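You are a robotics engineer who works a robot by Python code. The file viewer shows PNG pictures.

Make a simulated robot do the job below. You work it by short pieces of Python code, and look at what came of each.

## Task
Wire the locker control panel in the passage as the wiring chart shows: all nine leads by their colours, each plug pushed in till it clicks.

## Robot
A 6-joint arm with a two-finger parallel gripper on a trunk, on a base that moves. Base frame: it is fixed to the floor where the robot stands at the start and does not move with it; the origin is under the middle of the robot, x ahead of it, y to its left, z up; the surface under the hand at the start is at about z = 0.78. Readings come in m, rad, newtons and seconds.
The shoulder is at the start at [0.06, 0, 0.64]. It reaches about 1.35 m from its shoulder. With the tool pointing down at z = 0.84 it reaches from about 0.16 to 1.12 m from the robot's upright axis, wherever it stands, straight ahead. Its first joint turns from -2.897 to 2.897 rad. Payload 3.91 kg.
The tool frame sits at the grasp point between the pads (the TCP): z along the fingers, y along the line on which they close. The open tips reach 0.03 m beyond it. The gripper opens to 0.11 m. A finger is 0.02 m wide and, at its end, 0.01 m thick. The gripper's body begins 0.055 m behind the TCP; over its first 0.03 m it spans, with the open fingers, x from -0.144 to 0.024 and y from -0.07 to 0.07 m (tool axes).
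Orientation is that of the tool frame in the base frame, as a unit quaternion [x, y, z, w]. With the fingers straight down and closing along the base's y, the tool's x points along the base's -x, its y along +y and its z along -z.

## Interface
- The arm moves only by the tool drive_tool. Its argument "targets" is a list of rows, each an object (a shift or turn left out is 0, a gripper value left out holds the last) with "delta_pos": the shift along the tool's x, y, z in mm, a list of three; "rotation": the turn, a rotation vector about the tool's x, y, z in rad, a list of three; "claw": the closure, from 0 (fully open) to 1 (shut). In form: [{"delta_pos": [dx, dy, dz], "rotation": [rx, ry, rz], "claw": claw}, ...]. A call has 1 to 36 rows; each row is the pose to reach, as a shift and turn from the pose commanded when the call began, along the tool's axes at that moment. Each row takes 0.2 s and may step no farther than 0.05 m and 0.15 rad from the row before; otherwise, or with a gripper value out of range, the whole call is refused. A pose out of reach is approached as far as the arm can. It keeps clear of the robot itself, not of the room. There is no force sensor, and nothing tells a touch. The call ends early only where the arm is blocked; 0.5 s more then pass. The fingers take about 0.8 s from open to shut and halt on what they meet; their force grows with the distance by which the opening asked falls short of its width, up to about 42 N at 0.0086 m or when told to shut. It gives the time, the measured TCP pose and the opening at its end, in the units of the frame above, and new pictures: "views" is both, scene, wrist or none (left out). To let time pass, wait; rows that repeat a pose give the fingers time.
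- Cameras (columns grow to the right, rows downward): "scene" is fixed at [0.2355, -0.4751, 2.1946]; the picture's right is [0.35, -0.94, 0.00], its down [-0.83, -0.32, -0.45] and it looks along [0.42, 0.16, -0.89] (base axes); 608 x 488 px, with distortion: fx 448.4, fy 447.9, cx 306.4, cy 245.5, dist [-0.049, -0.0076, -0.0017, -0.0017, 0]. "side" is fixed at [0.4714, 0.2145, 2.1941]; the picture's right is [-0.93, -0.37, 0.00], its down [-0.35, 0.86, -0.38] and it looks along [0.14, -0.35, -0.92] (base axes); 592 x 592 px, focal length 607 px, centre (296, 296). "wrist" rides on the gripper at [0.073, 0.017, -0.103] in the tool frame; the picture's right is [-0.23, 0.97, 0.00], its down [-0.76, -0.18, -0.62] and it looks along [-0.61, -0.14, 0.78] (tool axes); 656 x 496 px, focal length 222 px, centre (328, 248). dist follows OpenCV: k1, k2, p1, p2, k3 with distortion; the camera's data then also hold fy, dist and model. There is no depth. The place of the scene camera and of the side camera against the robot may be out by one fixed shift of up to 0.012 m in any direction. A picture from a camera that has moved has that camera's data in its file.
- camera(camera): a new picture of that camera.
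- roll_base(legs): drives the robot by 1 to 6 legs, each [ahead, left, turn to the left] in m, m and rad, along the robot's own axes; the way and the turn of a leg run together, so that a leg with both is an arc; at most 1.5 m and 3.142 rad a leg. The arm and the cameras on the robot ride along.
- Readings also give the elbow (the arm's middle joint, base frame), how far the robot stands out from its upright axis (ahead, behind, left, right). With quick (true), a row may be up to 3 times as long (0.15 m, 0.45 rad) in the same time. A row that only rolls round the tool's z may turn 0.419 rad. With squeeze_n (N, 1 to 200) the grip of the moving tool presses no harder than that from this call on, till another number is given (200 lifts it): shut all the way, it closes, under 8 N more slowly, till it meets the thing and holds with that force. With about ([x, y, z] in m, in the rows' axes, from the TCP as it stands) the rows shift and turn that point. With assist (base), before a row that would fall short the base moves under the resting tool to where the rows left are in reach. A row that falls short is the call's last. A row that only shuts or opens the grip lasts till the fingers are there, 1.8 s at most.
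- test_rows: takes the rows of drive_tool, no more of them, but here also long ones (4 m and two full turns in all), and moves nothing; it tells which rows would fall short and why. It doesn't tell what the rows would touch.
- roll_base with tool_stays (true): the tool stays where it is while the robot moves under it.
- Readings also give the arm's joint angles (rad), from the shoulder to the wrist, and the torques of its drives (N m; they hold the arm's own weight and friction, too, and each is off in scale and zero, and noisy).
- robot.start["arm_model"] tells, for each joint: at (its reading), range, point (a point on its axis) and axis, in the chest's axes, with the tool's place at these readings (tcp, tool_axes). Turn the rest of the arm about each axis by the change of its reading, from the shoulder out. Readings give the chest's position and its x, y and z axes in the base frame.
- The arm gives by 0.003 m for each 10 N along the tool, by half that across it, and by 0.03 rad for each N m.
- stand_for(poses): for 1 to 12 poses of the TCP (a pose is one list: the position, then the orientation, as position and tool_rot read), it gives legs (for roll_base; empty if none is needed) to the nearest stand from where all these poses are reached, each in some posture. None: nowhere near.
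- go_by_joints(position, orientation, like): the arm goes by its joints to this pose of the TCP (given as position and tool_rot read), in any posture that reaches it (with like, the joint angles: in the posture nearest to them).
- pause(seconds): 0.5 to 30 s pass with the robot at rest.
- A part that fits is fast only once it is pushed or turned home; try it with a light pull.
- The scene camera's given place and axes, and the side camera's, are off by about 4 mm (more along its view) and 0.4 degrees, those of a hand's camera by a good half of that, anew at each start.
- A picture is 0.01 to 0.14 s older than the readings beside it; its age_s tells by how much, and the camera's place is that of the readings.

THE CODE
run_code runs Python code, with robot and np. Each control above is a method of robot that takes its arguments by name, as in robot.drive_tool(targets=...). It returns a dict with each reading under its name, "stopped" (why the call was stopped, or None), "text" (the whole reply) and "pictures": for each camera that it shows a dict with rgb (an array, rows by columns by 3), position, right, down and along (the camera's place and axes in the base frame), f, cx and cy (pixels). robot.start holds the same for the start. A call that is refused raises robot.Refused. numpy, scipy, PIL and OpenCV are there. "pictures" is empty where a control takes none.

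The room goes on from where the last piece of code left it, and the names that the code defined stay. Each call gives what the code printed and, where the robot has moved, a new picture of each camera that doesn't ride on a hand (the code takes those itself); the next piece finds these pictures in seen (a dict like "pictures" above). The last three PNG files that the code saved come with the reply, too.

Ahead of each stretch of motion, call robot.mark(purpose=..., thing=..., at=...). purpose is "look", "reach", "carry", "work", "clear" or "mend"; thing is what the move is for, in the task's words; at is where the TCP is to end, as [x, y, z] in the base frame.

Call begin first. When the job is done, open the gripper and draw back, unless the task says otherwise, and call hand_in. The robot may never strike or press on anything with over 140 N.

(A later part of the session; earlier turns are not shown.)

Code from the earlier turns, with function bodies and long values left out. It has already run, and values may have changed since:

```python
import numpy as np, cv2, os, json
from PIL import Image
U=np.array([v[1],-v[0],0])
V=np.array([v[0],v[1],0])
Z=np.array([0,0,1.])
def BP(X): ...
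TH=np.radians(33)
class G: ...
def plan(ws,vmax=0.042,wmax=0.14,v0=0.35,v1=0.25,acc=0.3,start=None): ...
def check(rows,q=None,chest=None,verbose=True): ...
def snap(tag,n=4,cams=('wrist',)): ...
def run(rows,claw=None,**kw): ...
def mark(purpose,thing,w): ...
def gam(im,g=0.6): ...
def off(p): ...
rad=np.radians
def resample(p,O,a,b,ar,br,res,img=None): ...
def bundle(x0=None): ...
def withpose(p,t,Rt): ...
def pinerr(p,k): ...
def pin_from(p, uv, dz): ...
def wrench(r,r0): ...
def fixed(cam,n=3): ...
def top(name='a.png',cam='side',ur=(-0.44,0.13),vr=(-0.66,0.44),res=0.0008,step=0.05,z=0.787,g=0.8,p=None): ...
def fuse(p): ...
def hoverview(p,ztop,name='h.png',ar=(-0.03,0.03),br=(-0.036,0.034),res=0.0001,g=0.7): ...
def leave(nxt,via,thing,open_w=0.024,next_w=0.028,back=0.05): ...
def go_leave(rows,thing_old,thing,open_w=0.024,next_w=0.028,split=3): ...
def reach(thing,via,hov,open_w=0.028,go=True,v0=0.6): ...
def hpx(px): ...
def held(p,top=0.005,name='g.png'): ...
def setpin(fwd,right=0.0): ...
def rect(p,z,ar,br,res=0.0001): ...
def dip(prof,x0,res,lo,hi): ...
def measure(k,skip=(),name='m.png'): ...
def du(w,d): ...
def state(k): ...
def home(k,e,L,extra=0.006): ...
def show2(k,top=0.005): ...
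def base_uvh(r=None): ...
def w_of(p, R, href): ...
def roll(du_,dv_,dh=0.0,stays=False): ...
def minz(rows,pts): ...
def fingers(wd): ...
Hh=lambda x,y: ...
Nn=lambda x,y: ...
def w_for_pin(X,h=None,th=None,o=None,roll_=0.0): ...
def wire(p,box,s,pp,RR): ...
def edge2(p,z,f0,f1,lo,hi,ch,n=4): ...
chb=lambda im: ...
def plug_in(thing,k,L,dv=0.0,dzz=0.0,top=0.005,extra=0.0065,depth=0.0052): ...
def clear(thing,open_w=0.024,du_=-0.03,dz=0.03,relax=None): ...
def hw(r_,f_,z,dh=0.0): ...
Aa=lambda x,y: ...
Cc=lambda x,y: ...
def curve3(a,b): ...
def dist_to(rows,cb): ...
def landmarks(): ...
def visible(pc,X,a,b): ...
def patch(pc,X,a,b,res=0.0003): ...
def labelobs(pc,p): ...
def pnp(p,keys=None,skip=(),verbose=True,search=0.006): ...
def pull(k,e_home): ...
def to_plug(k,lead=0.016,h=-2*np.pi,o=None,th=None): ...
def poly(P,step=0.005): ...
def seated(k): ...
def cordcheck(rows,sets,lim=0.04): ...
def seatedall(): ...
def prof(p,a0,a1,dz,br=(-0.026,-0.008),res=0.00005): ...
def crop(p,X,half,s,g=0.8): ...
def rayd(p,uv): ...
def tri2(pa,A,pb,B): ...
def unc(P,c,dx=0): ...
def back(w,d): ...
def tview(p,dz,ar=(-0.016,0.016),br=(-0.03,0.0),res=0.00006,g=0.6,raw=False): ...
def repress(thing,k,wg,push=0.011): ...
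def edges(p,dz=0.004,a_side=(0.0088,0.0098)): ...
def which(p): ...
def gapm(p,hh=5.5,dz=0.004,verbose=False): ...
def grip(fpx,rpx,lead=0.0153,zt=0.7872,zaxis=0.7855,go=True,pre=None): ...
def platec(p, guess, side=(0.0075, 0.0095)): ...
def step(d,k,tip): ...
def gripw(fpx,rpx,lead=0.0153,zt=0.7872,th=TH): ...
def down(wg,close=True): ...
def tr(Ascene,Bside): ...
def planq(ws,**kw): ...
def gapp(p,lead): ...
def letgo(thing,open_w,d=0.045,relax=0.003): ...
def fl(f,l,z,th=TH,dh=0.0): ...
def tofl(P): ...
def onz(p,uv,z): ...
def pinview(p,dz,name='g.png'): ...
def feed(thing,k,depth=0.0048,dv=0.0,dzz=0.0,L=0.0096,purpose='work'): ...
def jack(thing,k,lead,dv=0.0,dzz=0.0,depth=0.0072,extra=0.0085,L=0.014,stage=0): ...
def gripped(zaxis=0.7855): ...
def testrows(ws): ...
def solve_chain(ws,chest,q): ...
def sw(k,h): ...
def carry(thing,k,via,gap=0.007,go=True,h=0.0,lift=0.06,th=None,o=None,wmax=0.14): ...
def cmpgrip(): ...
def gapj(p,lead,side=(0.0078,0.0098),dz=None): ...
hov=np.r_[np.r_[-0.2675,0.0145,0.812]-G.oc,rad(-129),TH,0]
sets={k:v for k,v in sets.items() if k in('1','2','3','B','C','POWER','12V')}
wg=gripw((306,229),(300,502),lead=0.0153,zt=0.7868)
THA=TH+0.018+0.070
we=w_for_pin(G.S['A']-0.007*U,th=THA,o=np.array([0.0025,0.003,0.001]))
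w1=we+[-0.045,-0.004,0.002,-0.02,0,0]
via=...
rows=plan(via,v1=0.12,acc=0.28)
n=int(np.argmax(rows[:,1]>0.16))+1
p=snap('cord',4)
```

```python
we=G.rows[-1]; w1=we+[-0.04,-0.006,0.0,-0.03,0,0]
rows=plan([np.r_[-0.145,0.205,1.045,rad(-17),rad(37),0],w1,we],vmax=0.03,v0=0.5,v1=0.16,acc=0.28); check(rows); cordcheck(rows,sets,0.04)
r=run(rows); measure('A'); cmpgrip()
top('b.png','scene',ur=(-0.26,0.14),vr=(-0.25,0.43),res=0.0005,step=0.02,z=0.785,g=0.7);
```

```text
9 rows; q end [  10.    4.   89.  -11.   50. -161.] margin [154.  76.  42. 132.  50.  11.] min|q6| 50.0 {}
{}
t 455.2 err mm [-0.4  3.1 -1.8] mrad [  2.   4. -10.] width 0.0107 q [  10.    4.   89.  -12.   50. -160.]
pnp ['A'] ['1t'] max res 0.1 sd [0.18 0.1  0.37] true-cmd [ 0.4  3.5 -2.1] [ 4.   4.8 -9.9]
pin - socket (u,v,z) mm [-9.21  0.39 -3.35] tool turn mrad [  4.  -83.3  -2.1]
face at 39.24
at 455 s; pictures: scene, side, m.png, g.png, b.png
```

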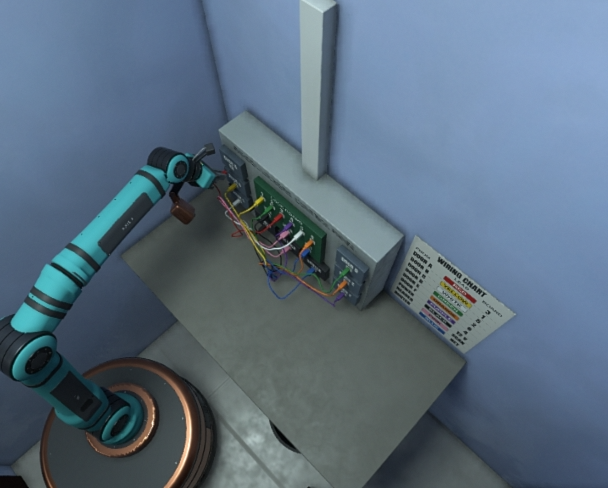

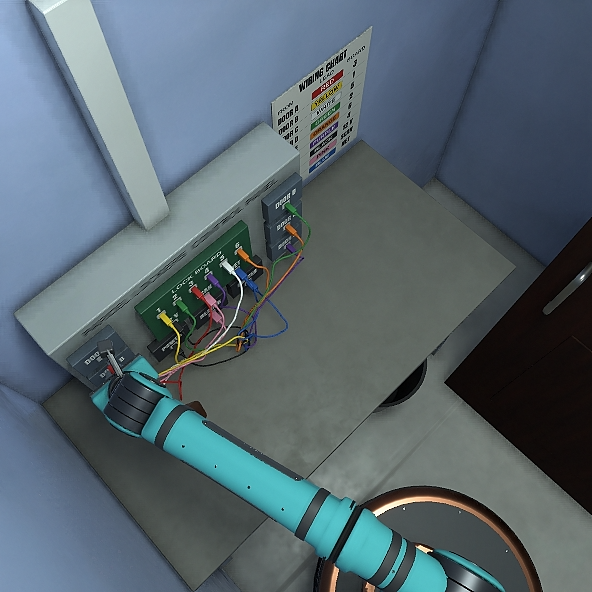

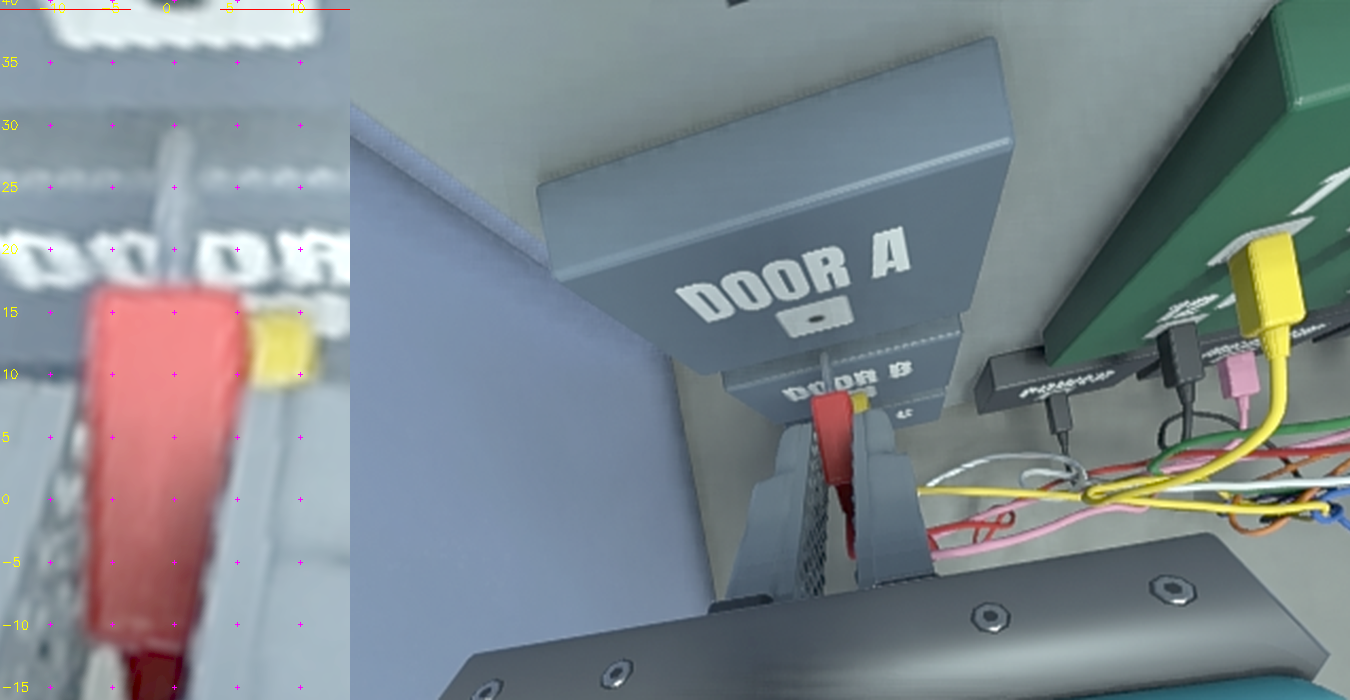

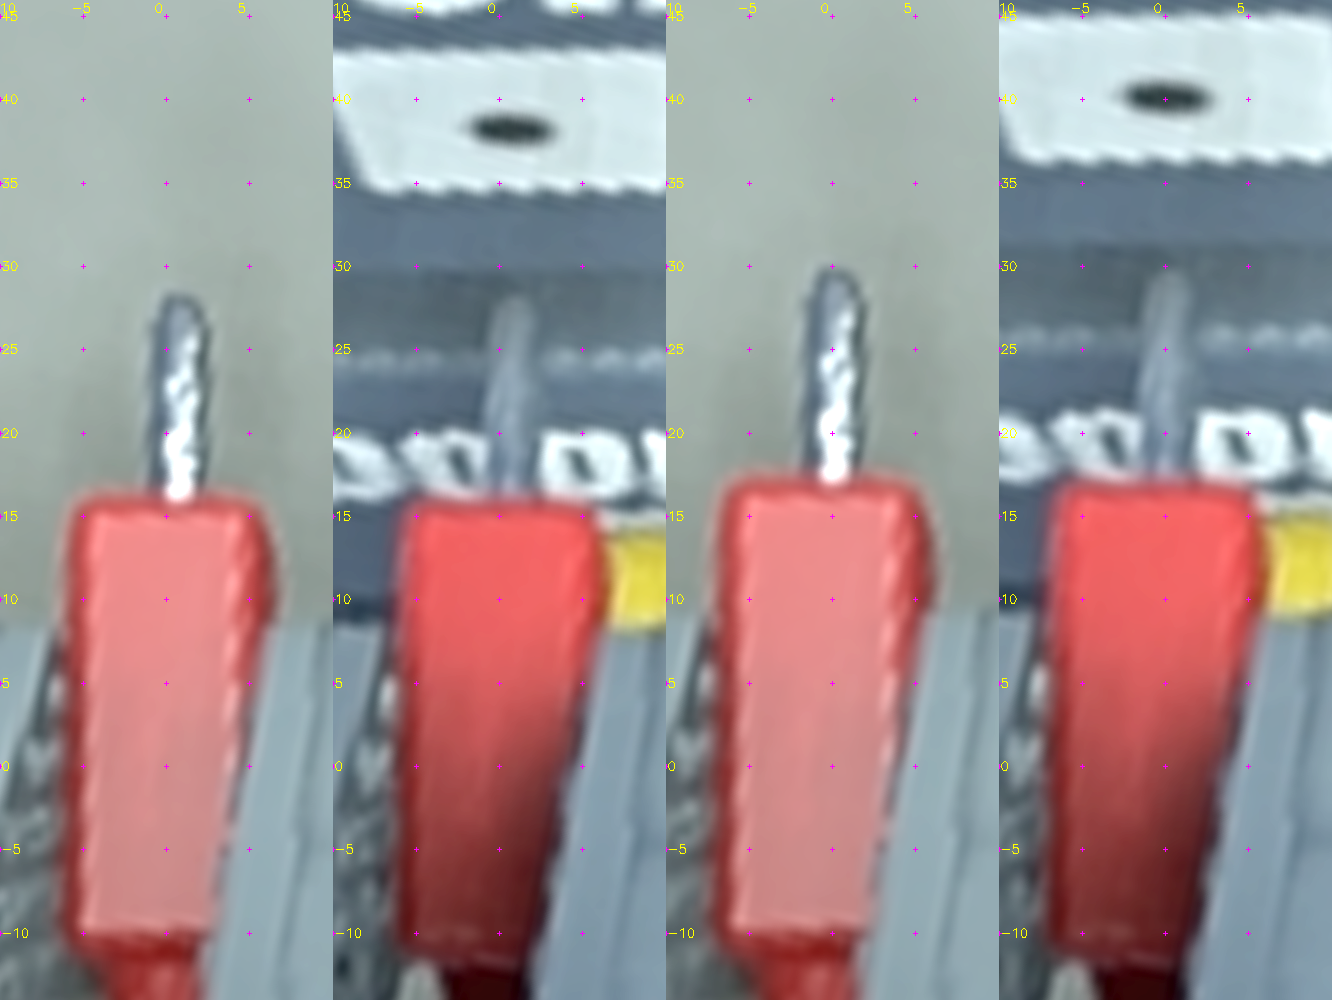

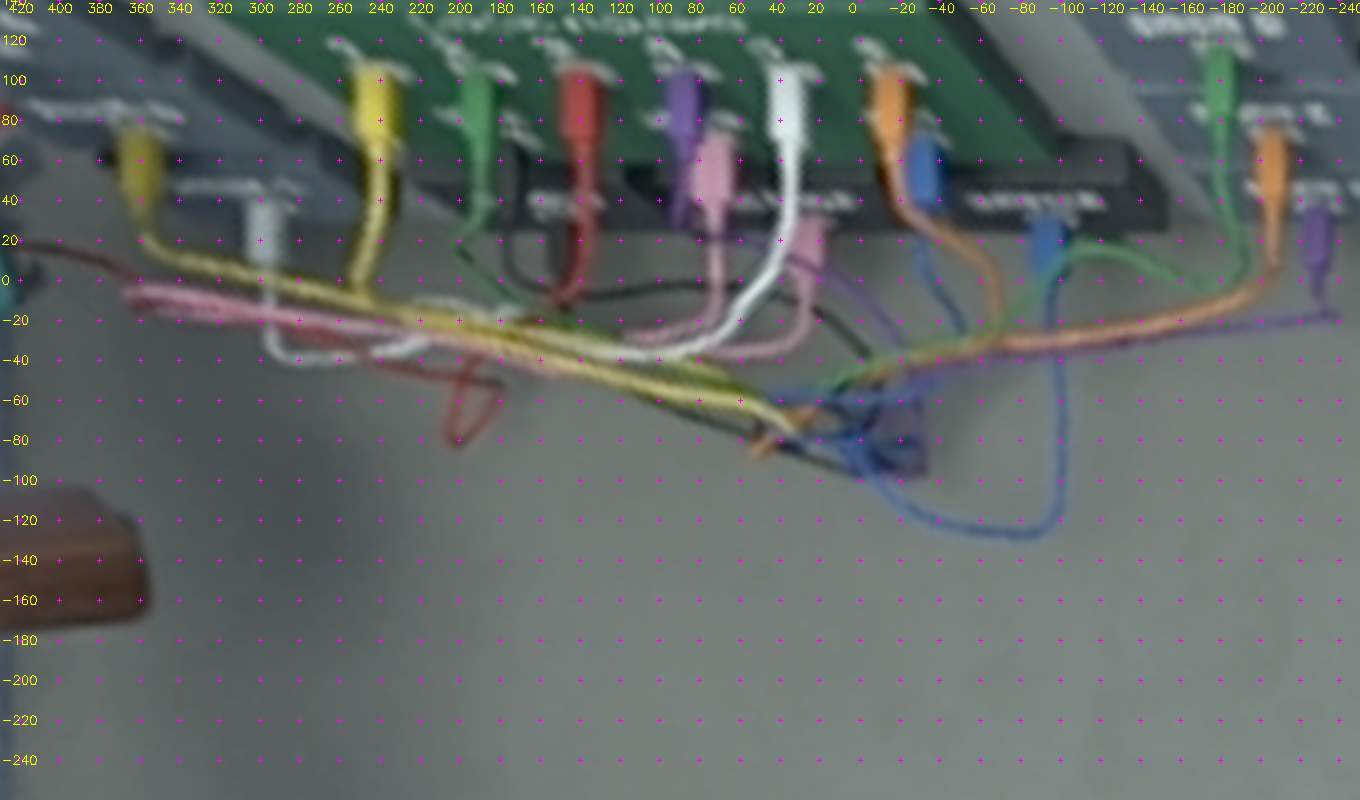

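```python
setpin(29.9,0.05); G.e=pinerr(G.vm,'A')
ok=jack('red plug','A',15.9,depth=0.0075,extra=0.009,dzz=-0.0002)
```

```text
pin - socket (u,v,z) mm [-9.31  0.49 -3.35] tool turn mrad [  4.  -83.3  -2.1]
t 456.6 err mm [ 0.3  4.1 -3.2] mrad [-3. 12. -5.] width 0.0107 q [  10.    5.   87.  -12.   52. -161.]
no plates
pin - socket (u,v,z) mm [ 7.79 -0.2  -0.67] tool turn mrad [ -2.6 -73.4   2.8]
   force [-4.1  1.5 -7.9] []
t 458.0 err mm [-8.3  3.1 -0.7] mrad [-7. 26. -9.] width 0.0107 q [  10.    7.   85.  -11.   53. -161.]
no plates
pin - socket (u,v,z) mm [14.17  0.13 -0.59] tool turn mrad [ -7.1 -58.9  -1.1]
   force [-31.3  -2.9  -9.1] []
   gap 0.4 16.05 12.72 17.53 4.7
t 458.7 err mm [ 3.1  3.8 -1.4] mrad [-4.  1. -8.] width 0.0107 q [  10.    6.   87.  -12.   51. -161.]
no plates
pin - socket (u,v,z) mm [14.01  0.16 -0.14] tool turn mrad [ -4.1 -85.1   0.5]
   force [ 3.9 -0.5 -1.7] []
   gap 0.53 16.04 12.47 17.75 5.21
holds
at 459 s; pictures: scene, side, m.png
```

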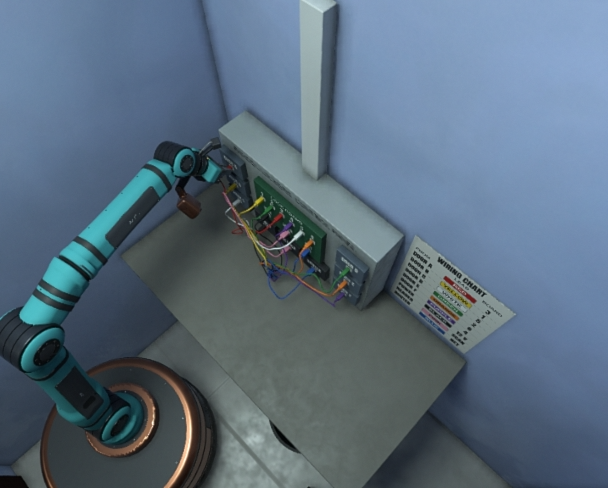

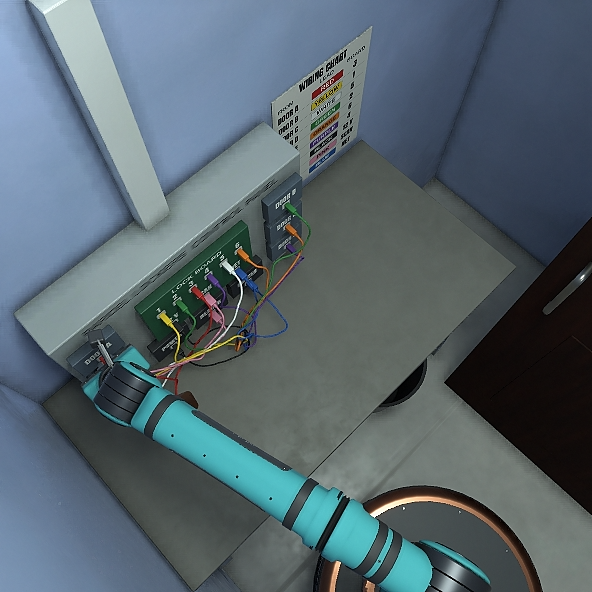

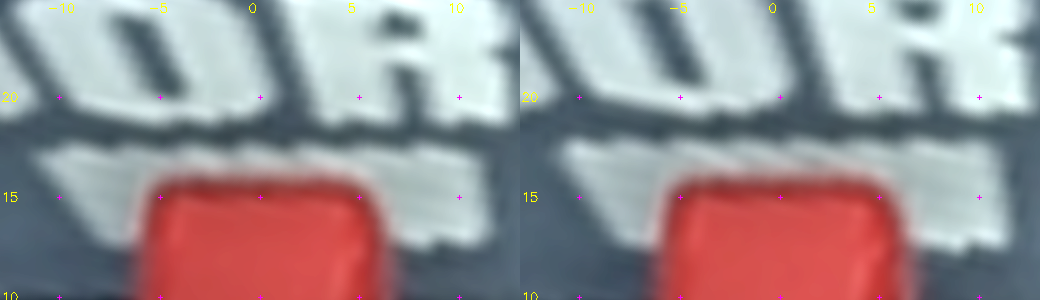

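```python
G.done.add('A')
clear('red plug',open_w=0.026,du_=-0.06,dz=0.05)
G.vA=p=snap('end',8); Image.fromarray(gam(p['rgb'],0.7)).resize((1312,992),Image.LANCZOS).save('w.png')
G.fs2=fixed('side',12); G.fc2=fixed('scene',12)
top('a.png','side',ur=(-0.16,0.16),vr=(-0.40,0.34),res=0.0005,step=0.05,z=0.785,g=0.7,p=G.fs2);
print([k for k in vars(G)])
print([(i,v['tag'],v['cam']) for i,v in enumerate(G.views) if v['cam']!='wrist'])
```

```text
t 460.7 err mm [1.1 3.2 1.5] mrad [-4.  1. -8.] width 0.026 q [   9.    1.   87.  -12.   56. -160.]
['__module__', '__firstlineno__', '__static_attributes__', '__dict__', '__weakref__', '__doc__', 'p', 'R', 'r', 'claw', 'log', 'views', 'w', 'cp', 'cr', 'wgrip', 'x', 'L', 'S', 'oc', 'zc', 'done', 'pin', 'dz', 'zc12', 'ztab', 'vh', 'hv', 'vg', 'vm', 'e', 'r0', 'wmouth', 'vs', 'F', 'vhome', 'eh', 'oi', 're', 'vg2', 'dh', 'vy', 'lead', 'rows', 'white', 'vl', 'fs', 'fc', 'dz0', 'vA', 'fs2', 'fc2']
[(1, 'start', 'scene'), (2, 'start', 'side'), (4, 'hov', 'scene'), (5, 'hov', 'side'), (7, 'low', 'scene'), (8, 'low', 'side'), (11, 'lift', 'scene'), (12, 'lift', 'side'), (14, 's1', 'scene'), (15, 's1', 'side'), (17, 's2', 'scene'), (18, 's2', 'side')]
at 461 s; pictures: scene, side, w.png, a.png
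```

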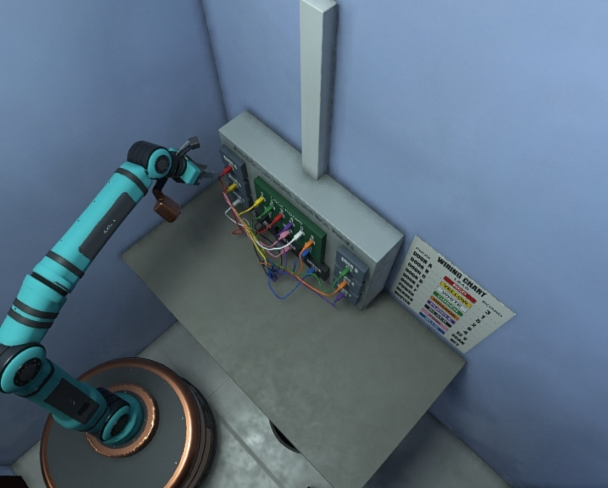

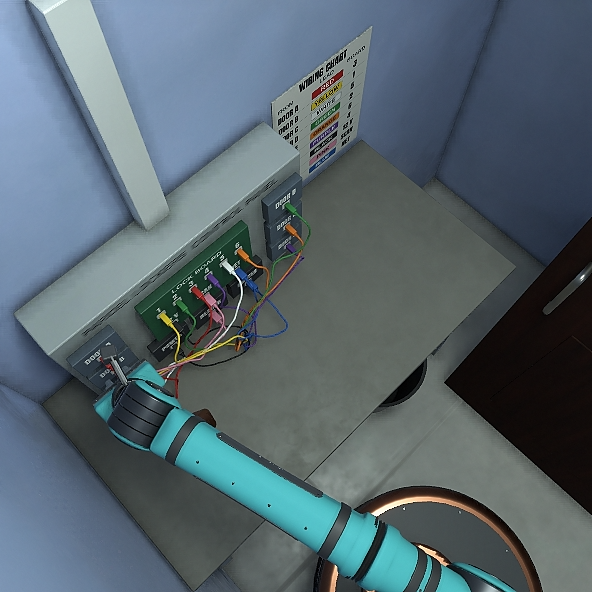

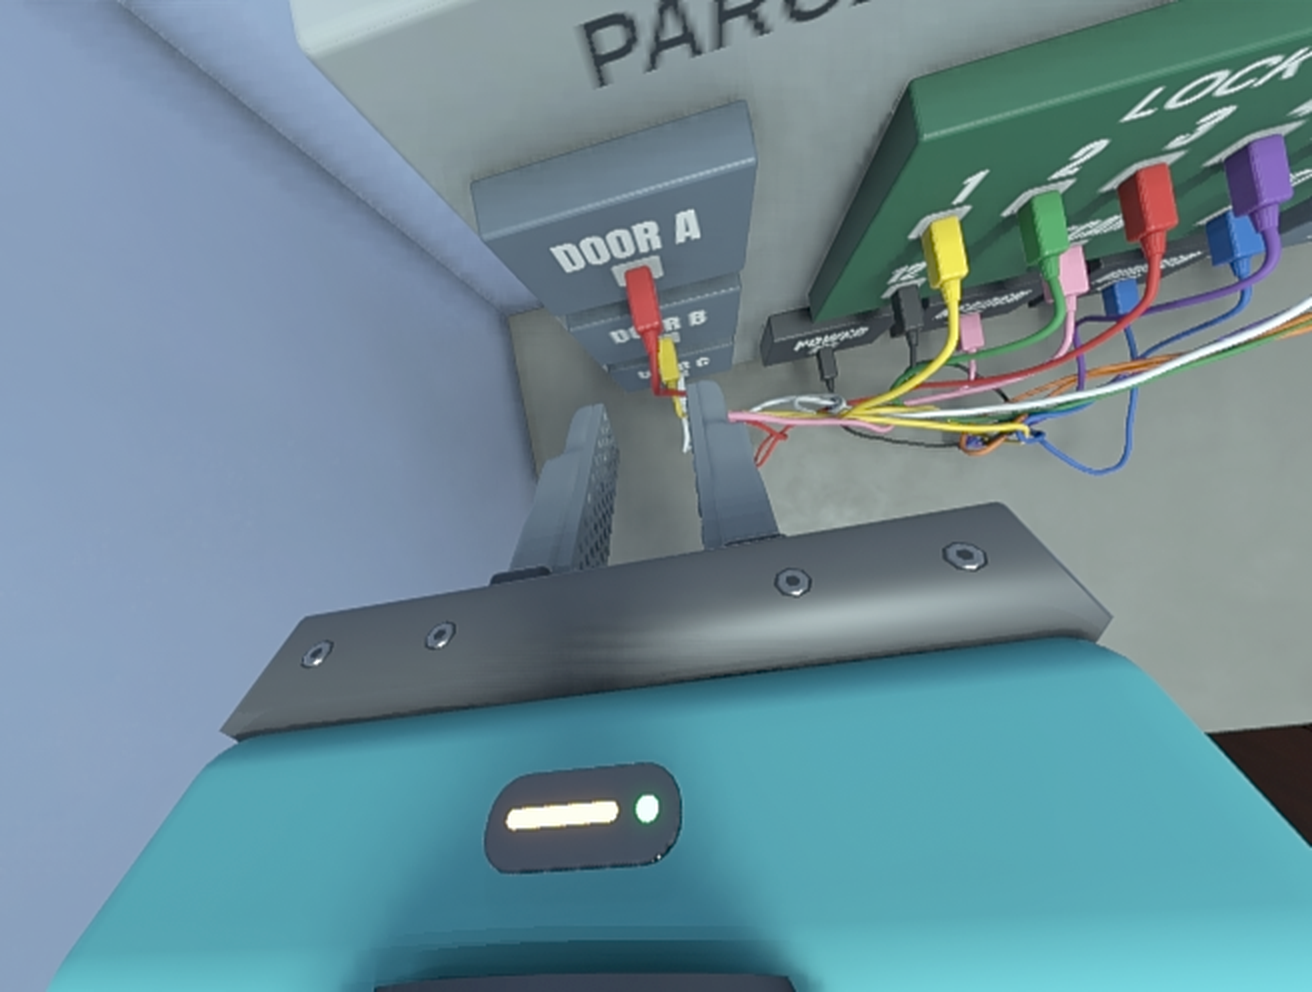

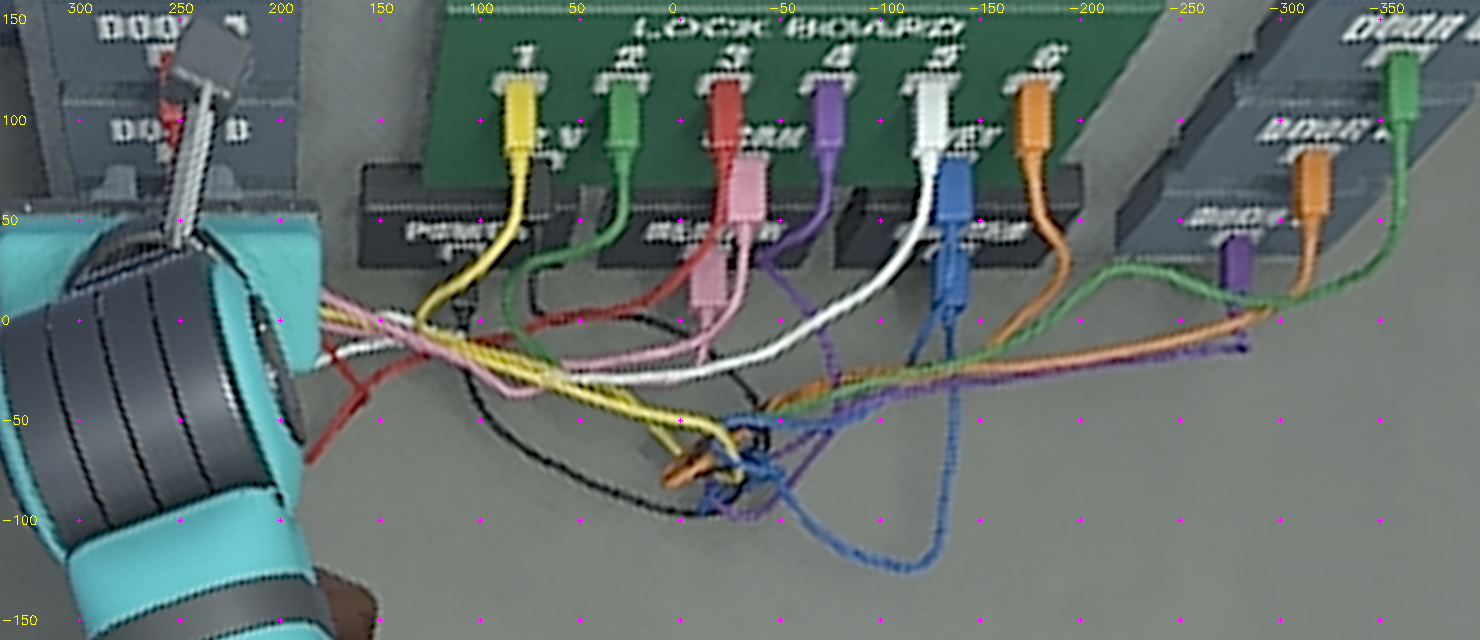

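```python
def vis(p,X):
    t,Rt=p['pose'] if 'pose' in p else fuse(p); q=withpose(p,t,Rt); d=X-np.array(q['position']); z=d@np.array(q['along'])
    return np.linalg.norm(d), q['cx']+q['f']*(d@np.array(q['right']))/z, q['cy']+q['f']*(d@np.array(q['down']))/z, z
for i,p in enumerate(G.views):
    if p['cam']!='wrist' or i<60: continue
    if p['tag'] in ('mouth','cord','look','end','re'):
        print(i,p['tag'],round(p['r']['t']),np.round(p['w'][:3],3),round(np.degrees(p['w'][3])))
print({k:BP(v).round(4) for k,v in G.S.items()})
```

```text
65 mouth 112 [-0.02  -0.004  0.856] -360
71 mouth 128 [-0.022 -0.004  0.96 ] -360
77 re 135 [-0.01  -0.096  0.96 ] -360
85 mouth 159 [-0.028 -0.251  0.873] -360
92 re 167 [-0.016 -0.121  0.864] -360
93 re 168 [-0.007 -0.12   0.854] -360
94 re 169 [ 0.004 -0.12   0.854] -360
95 re 170 [-0.01  -0.12   0.854] -360
99 mouth 186 [-0.027 -0.25   0.97 ] -360
115 mouth 214 [-0.026 -0.11   1.039] -360
121 re 230 [-0.014  0.086  0.968] 0
122 re 231 [-0.008  0.085  0.959] 0
123 re 232 [0.004 0.085 0.959] 0
124 re 232 [-0.011  0.085  0.959] 0
125 re 236 [-0.018  0.11   0.863] 0
126 re 237 [-0.009  0.11   0.856] 0
127 re 238 [0.002 0.11  0.856] 0
128 re 239 [-0.012  0.11   0.856] 0
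130 cord 244 [-0.126  0.091  0.82 ] -22
131 cord 248 [-0.275  0.295  0.803] -18
134 cord 269 [-0.155  0.066  0.8  ] -45
135 cord 272 [-0.243 -0.045  0.786] -80
138 cord 282 [-0.315 -0.03   0.965] -28
139 cord 284 [-0.445  0.095  0.885] -32
140 mouth 288 [-0.032  0.057  1.039] 0
146 mouth 305 [-0.03   0.016  1.038] 0
150 look 313 [-0.175 -0.195  0.915] -62
165 cord 338 [-0.148 -0.076  0.996] -35
166 mouth 343 [-0.034 -0.026  1.037] 0
170 look 351 [-0.189 -0.192  0.971] -58
173 cord 359 [-0.359 -0.19   0.989] -54
174 mouth 362 [-0.033  0.101  1.039] 0
181 mouth 383 [-0.033 -0.251  1.065] -360
187 mouth 398 [-0.029 -0.07   1.037] -360
193 cord 417 [-0.214  0.223  0.992] -36
194 mouth 419 [-0.033  0.24   0.87 ] 0
200 cord 435 [-0.26   0.152  1.033] -34
201 mouth 438 [-0.029  0.24   0.968] 0
205 look 445 [-0.215  0.125  0.985] -50
208 cord 453 [-0.214  0.17   1.018] -39
209 mouth 455 [-0.032  0.24   1.061] 0
213 end 461 [-0.069  0.24   1.113] 0
{'A': array([0.0077, 0.243 , 1.0626]), 'B': array([0.0077, 0.243 , 0.9673]), 'C': array([0.0077, 0.243 , 0.8721]), 'D': array([ 0.008 , -0.2485,  1.0626]), 'E': array([ 0.008 , -0.2485,  0.9673]), 'F': array([ 0.008 , -0.2485,  0.8721]), '12V': array([0.0078, 0.0875, 0.9593]), 'SCAN': array([ 0.0078, -0.0028,  0.9593]), 'NET': array([ 0.0079, -0.093 ,  0.9593]), 'POWER': array([0.0078, 0.1125, 0.8549]), 'READER': array([ 0.0078, -0.0028,  0.8549]), 'ROUTER': array([ 0.0079, -0.118 ,  0.8549]), '1': array([0.0078, 0.1028, 1.0367]), '2': array([0.0078, 0.0606, 1.0367]), '3': array([0.0078, 0.0183, 1.0367]), '4': array([ 0.0078, -0.0239,  1.0367]), '5': array([ 0.0079, -0.0661,  1.0367]), '6': array([ 0.0079, -0.1083,  1.0367])}
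at 461 s; pictures: none, as the robot has not moved
```

```python
def strip(k,idx,hz,res=0.00025):
    out=[]
    for i in idx:
        p=G.views[i]; t,Rt=p['pose'] if 'pose' in p else fuse(p)
        im=resample(withpose(p,t,Rt),G.S[k]+hz*Z,-V,-U,(-0.016,0.016),(-0.012,0.048),res).astype(float)
        im=(np.clip(im/max(np.percentile(im,99),1),0,1)**0.7*255).astype(np.uint8).copy()
        for s in (0,0.01,0.02,0.03,0.04):
            y=int(round((s+0.012)/res-.5)); c=(255,0,0) if s==0 else (255,255,0)
            cv2.line(im,(0,y),(16,y),c,1); cv2.line(im,(im.shape[1]-16,y),(im.shape[1],y),c,1)
        cv2.putText(im,f"{k} {round(p['r']['t'])}",(2,236),cv2.FONT_HERSHEY_SIMPLEX,0.4,(0,255,255),1); out.append(im)
    return np.hstack(out)
idx=[85,99,115,140,146,165,166,174,187,194,201,209]
Image.fromarray(np.vstack([strip('SCAN',idx,0.0045),strip('READER',idx,0.0045),strip('NET',idx,0.006),strip('ROUTER',idx,0.006)])).save('a.png')
Image.fromarray(np.vstack([strip('12V',idx,0.0055),strip('POWER',idx,0.0055),strip('F',idx,0.0055)])).save('b.png')
```

```text
at 461 s; pictures: a.png, b.png
```

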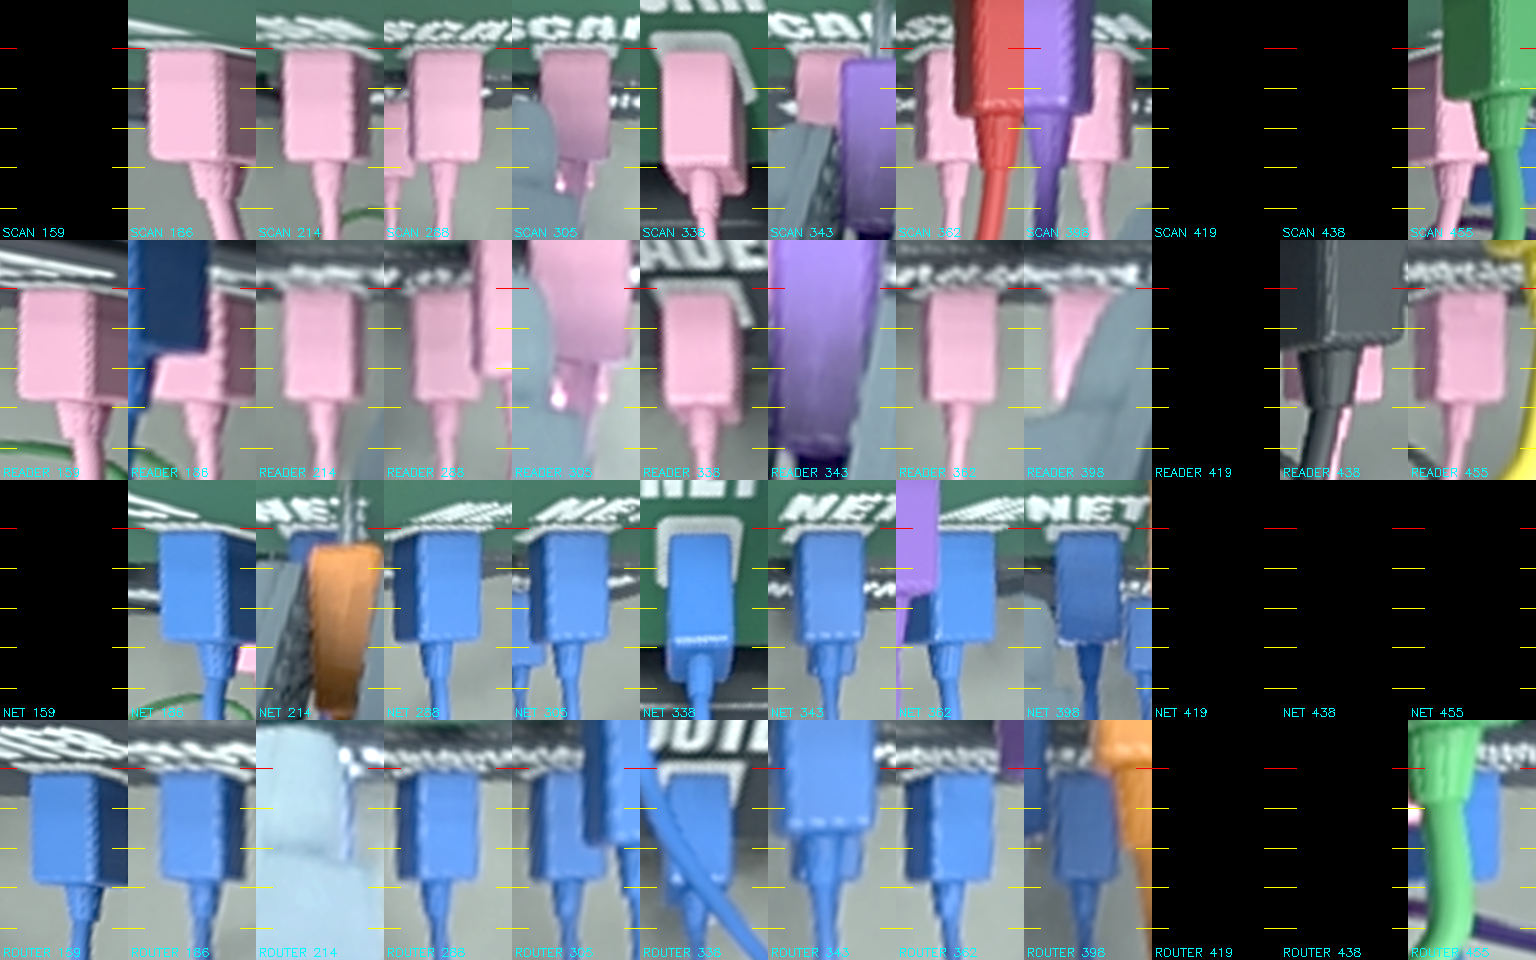

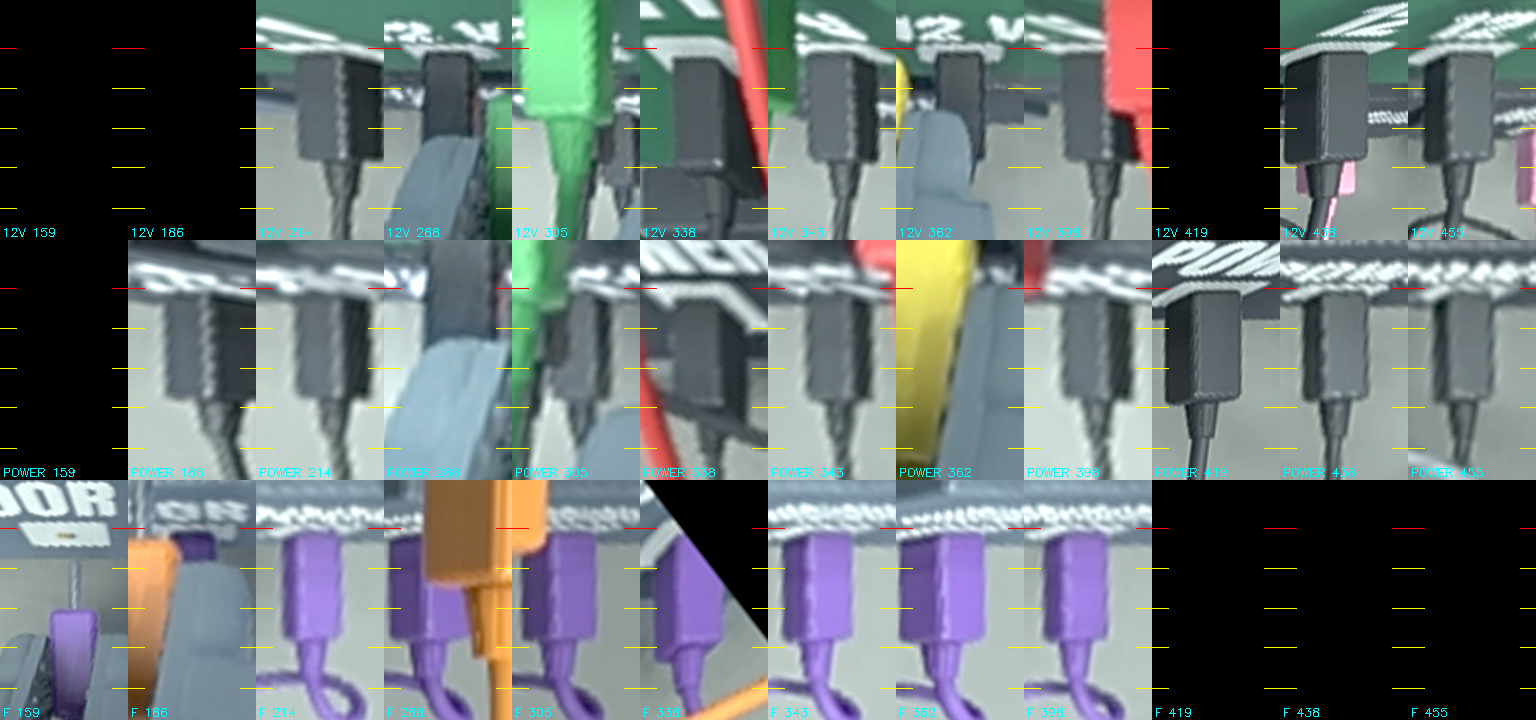

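```python
HZ={k:0.0055 for k in G.S}; HZ.update(SCAN=0.0045,READER=0.0045,NET=0.006,ROUTER=0.006)
def stripf(q,keys,res=0.00025):
    out=[]
    for k in keys:
        im=resample(q,G.S[k]+HZ[k]*Z,-V,-U,(-0.016,0.016),(-0.012,0.048),res).astype(float)
        im=(np.clip(im/max(np.percentile(im,99),1),0,1)**0.7*255).astype(np.uint8).copy()
        for s in (0,0.01,0.02,0.028,0.04):
            y=int(round((s+0.012)/res-.5)); c=(255,0,0) if s in (0,0.028) else (255,255,0)
            cv2.line(im,(0,y),(26,y),c,1); cv2.line(im,(im.shape[1]-26,y),(im.shape[1],y),c,1)
        cv2.putText(im,k,(2,236),cv2.FONT_HERSHEY_SIMPLEX,0.4,(0,255,255),1); out.append(im)
    return np.hstack(out)
keys=['1','2','3','4','5','6','D','E','F','SCAN','NET','READER']
p=G.views[213]; pnp(p); 
Image.fromarray(np.vstack([stripf(G.fs2,keys),stripf(G.fc2,keys),stripf(withpose(p,*p['pose']),['A','B','1','2','3','4','12V','POWER','SCAN','READER','NET','ROUTER'])])).save('a.png')
```

```text
no plates
pnp [] ['Br', 'POWERl', 'POWERr', '1t', '3t'] max res 0.7 sd [0.28 0.27 0.26] true-cmd [0.9 4.  2. ] [-6.6  1.  -9.1]
at 461 s; pictures: a.png
```

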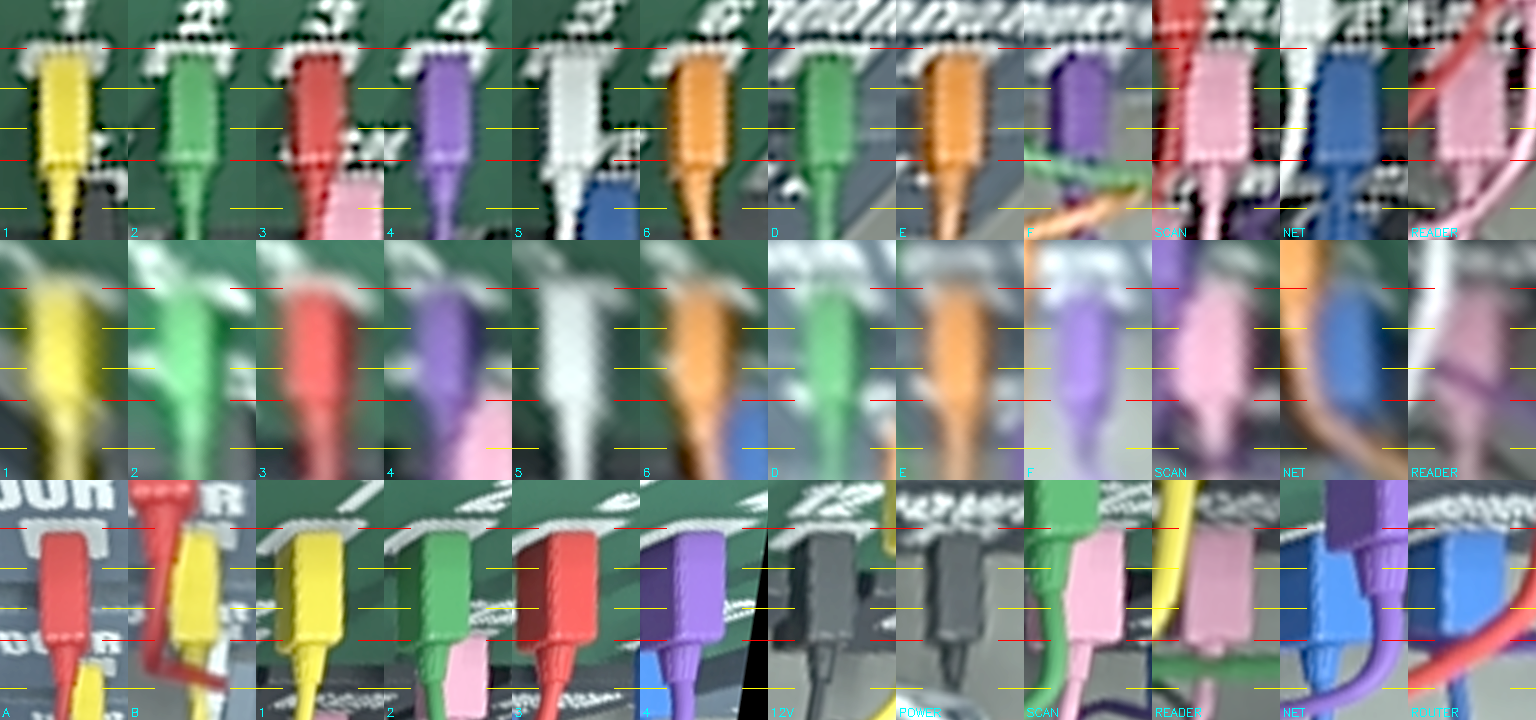

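```python
we=np.r_[-0.22,0.17,1.12,rad(-18),rad(38),0]
rows=plan([we],v0=0.5,v1=0.3); check(rows)
mark('clear','red plug',we); r=run(rows,claw=list(np.linspace(G.claw,0,len(rows)+1)[1:-1])+[0.0]); print(r['width'])
G.vE=p=snap('end',8); Image.fromarray(gam(p['rgb'],0.7)).resize((1312,992),Image.LANCZOS).save('w.png')
G.fs3=fixed('side',12); G.fc3=fixed('scene',12)
pnp(p)
Image.fromarray(np.vstack([stripf(G.fs3,['A','B','C','1','2','3','4','5','6']),stripf(G.fs3,['D','E','F','12V','POWER','SCAN','READER','NET','ROUTER']),stripf(withpose(p,*p['pose']),['A','B','C','1','2','3','12V','POWER','READER'])])).save('a.png')
Image.fromarray(gam(G.fc3['rgb'][130:390,190:530],0.75)).resize((1360,1040),Image.LANCZOS).save('b.png')
```

```text
6 rows; q end [   7.  -13.  100.  -24.   63. -139.] margin [155.  71.  47. 140.  52.  14.] min|q6| 56.0 {}
t 462.4 err mm [ 2.3  4.9 -1.3] mrad [ 0. -1. -7.] width 0.1099 q [   6.  -13.  100.  -24.   63. -138.]
0.1099
no plates
pnp [] ['Br', '12Vt', 'POWERl', 'POWERr'] max res 0.6 sd [0.6  0.57 0.55] true-cmd [ 2.   4.9 -0.1] [ 0.6  0.9 -7.6]
at 462 s; pictures: scene, side, w.png, a.png, b.png
```

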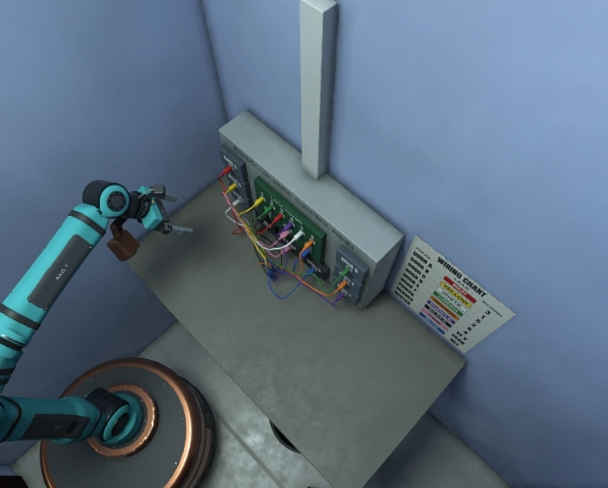

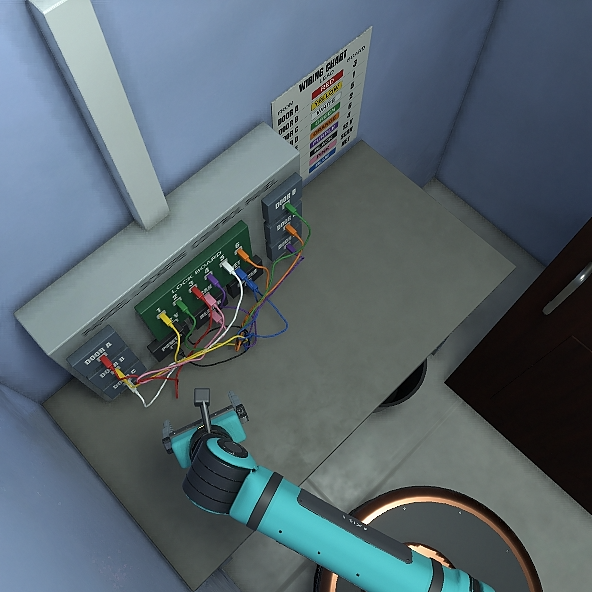

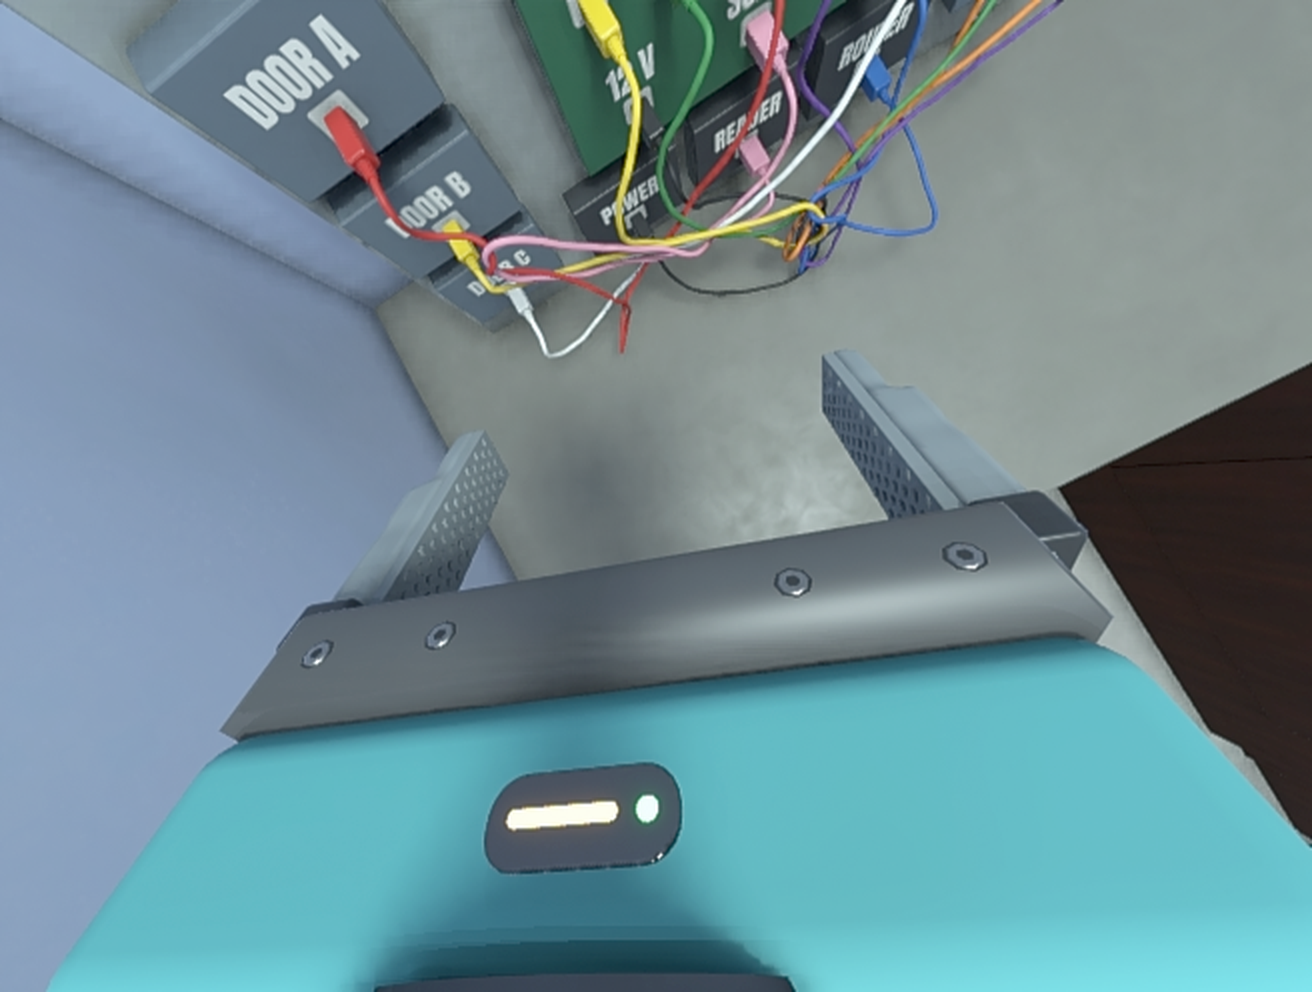

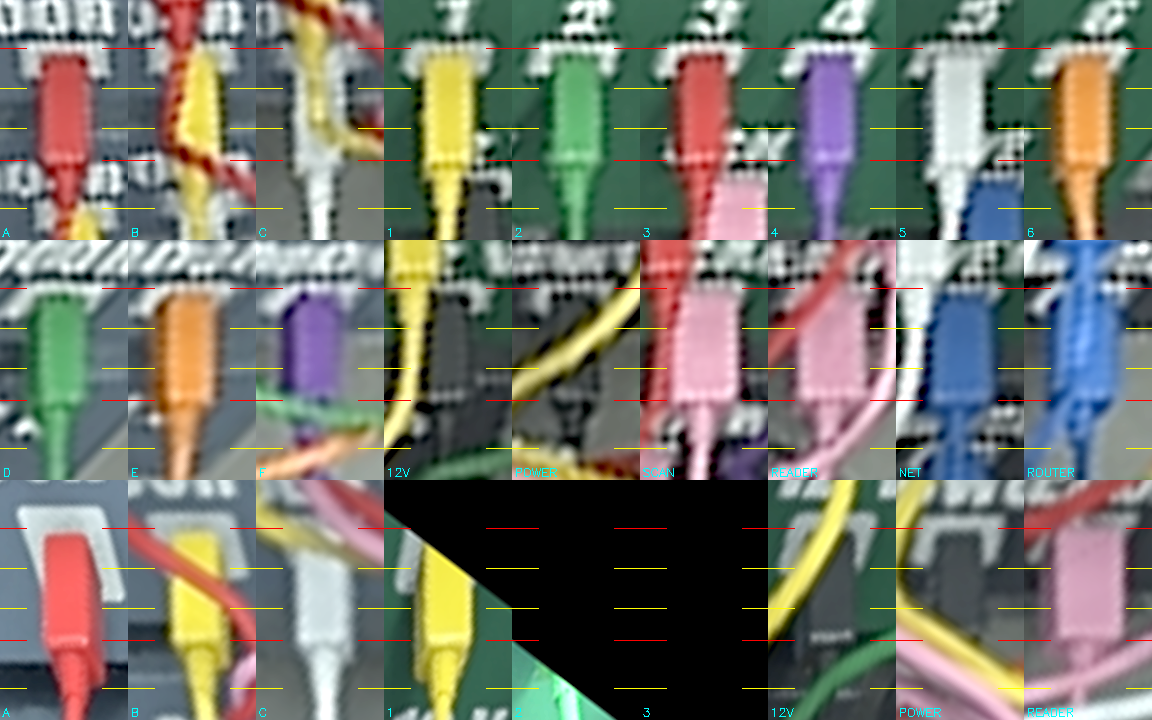

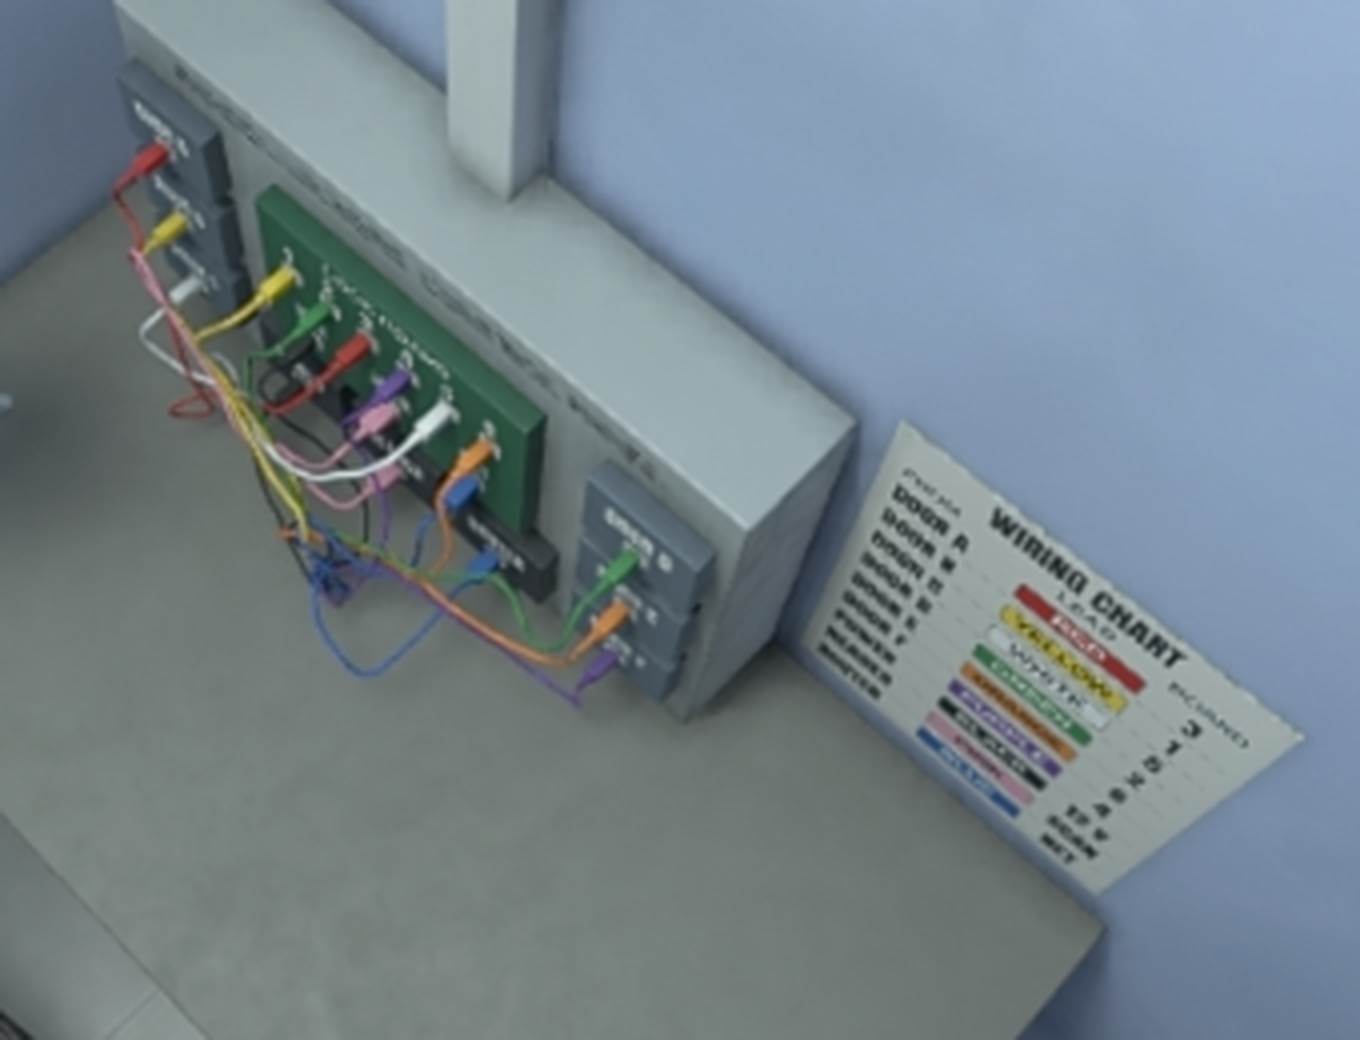

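Request:
hand_in()

```text
Handed in.
```

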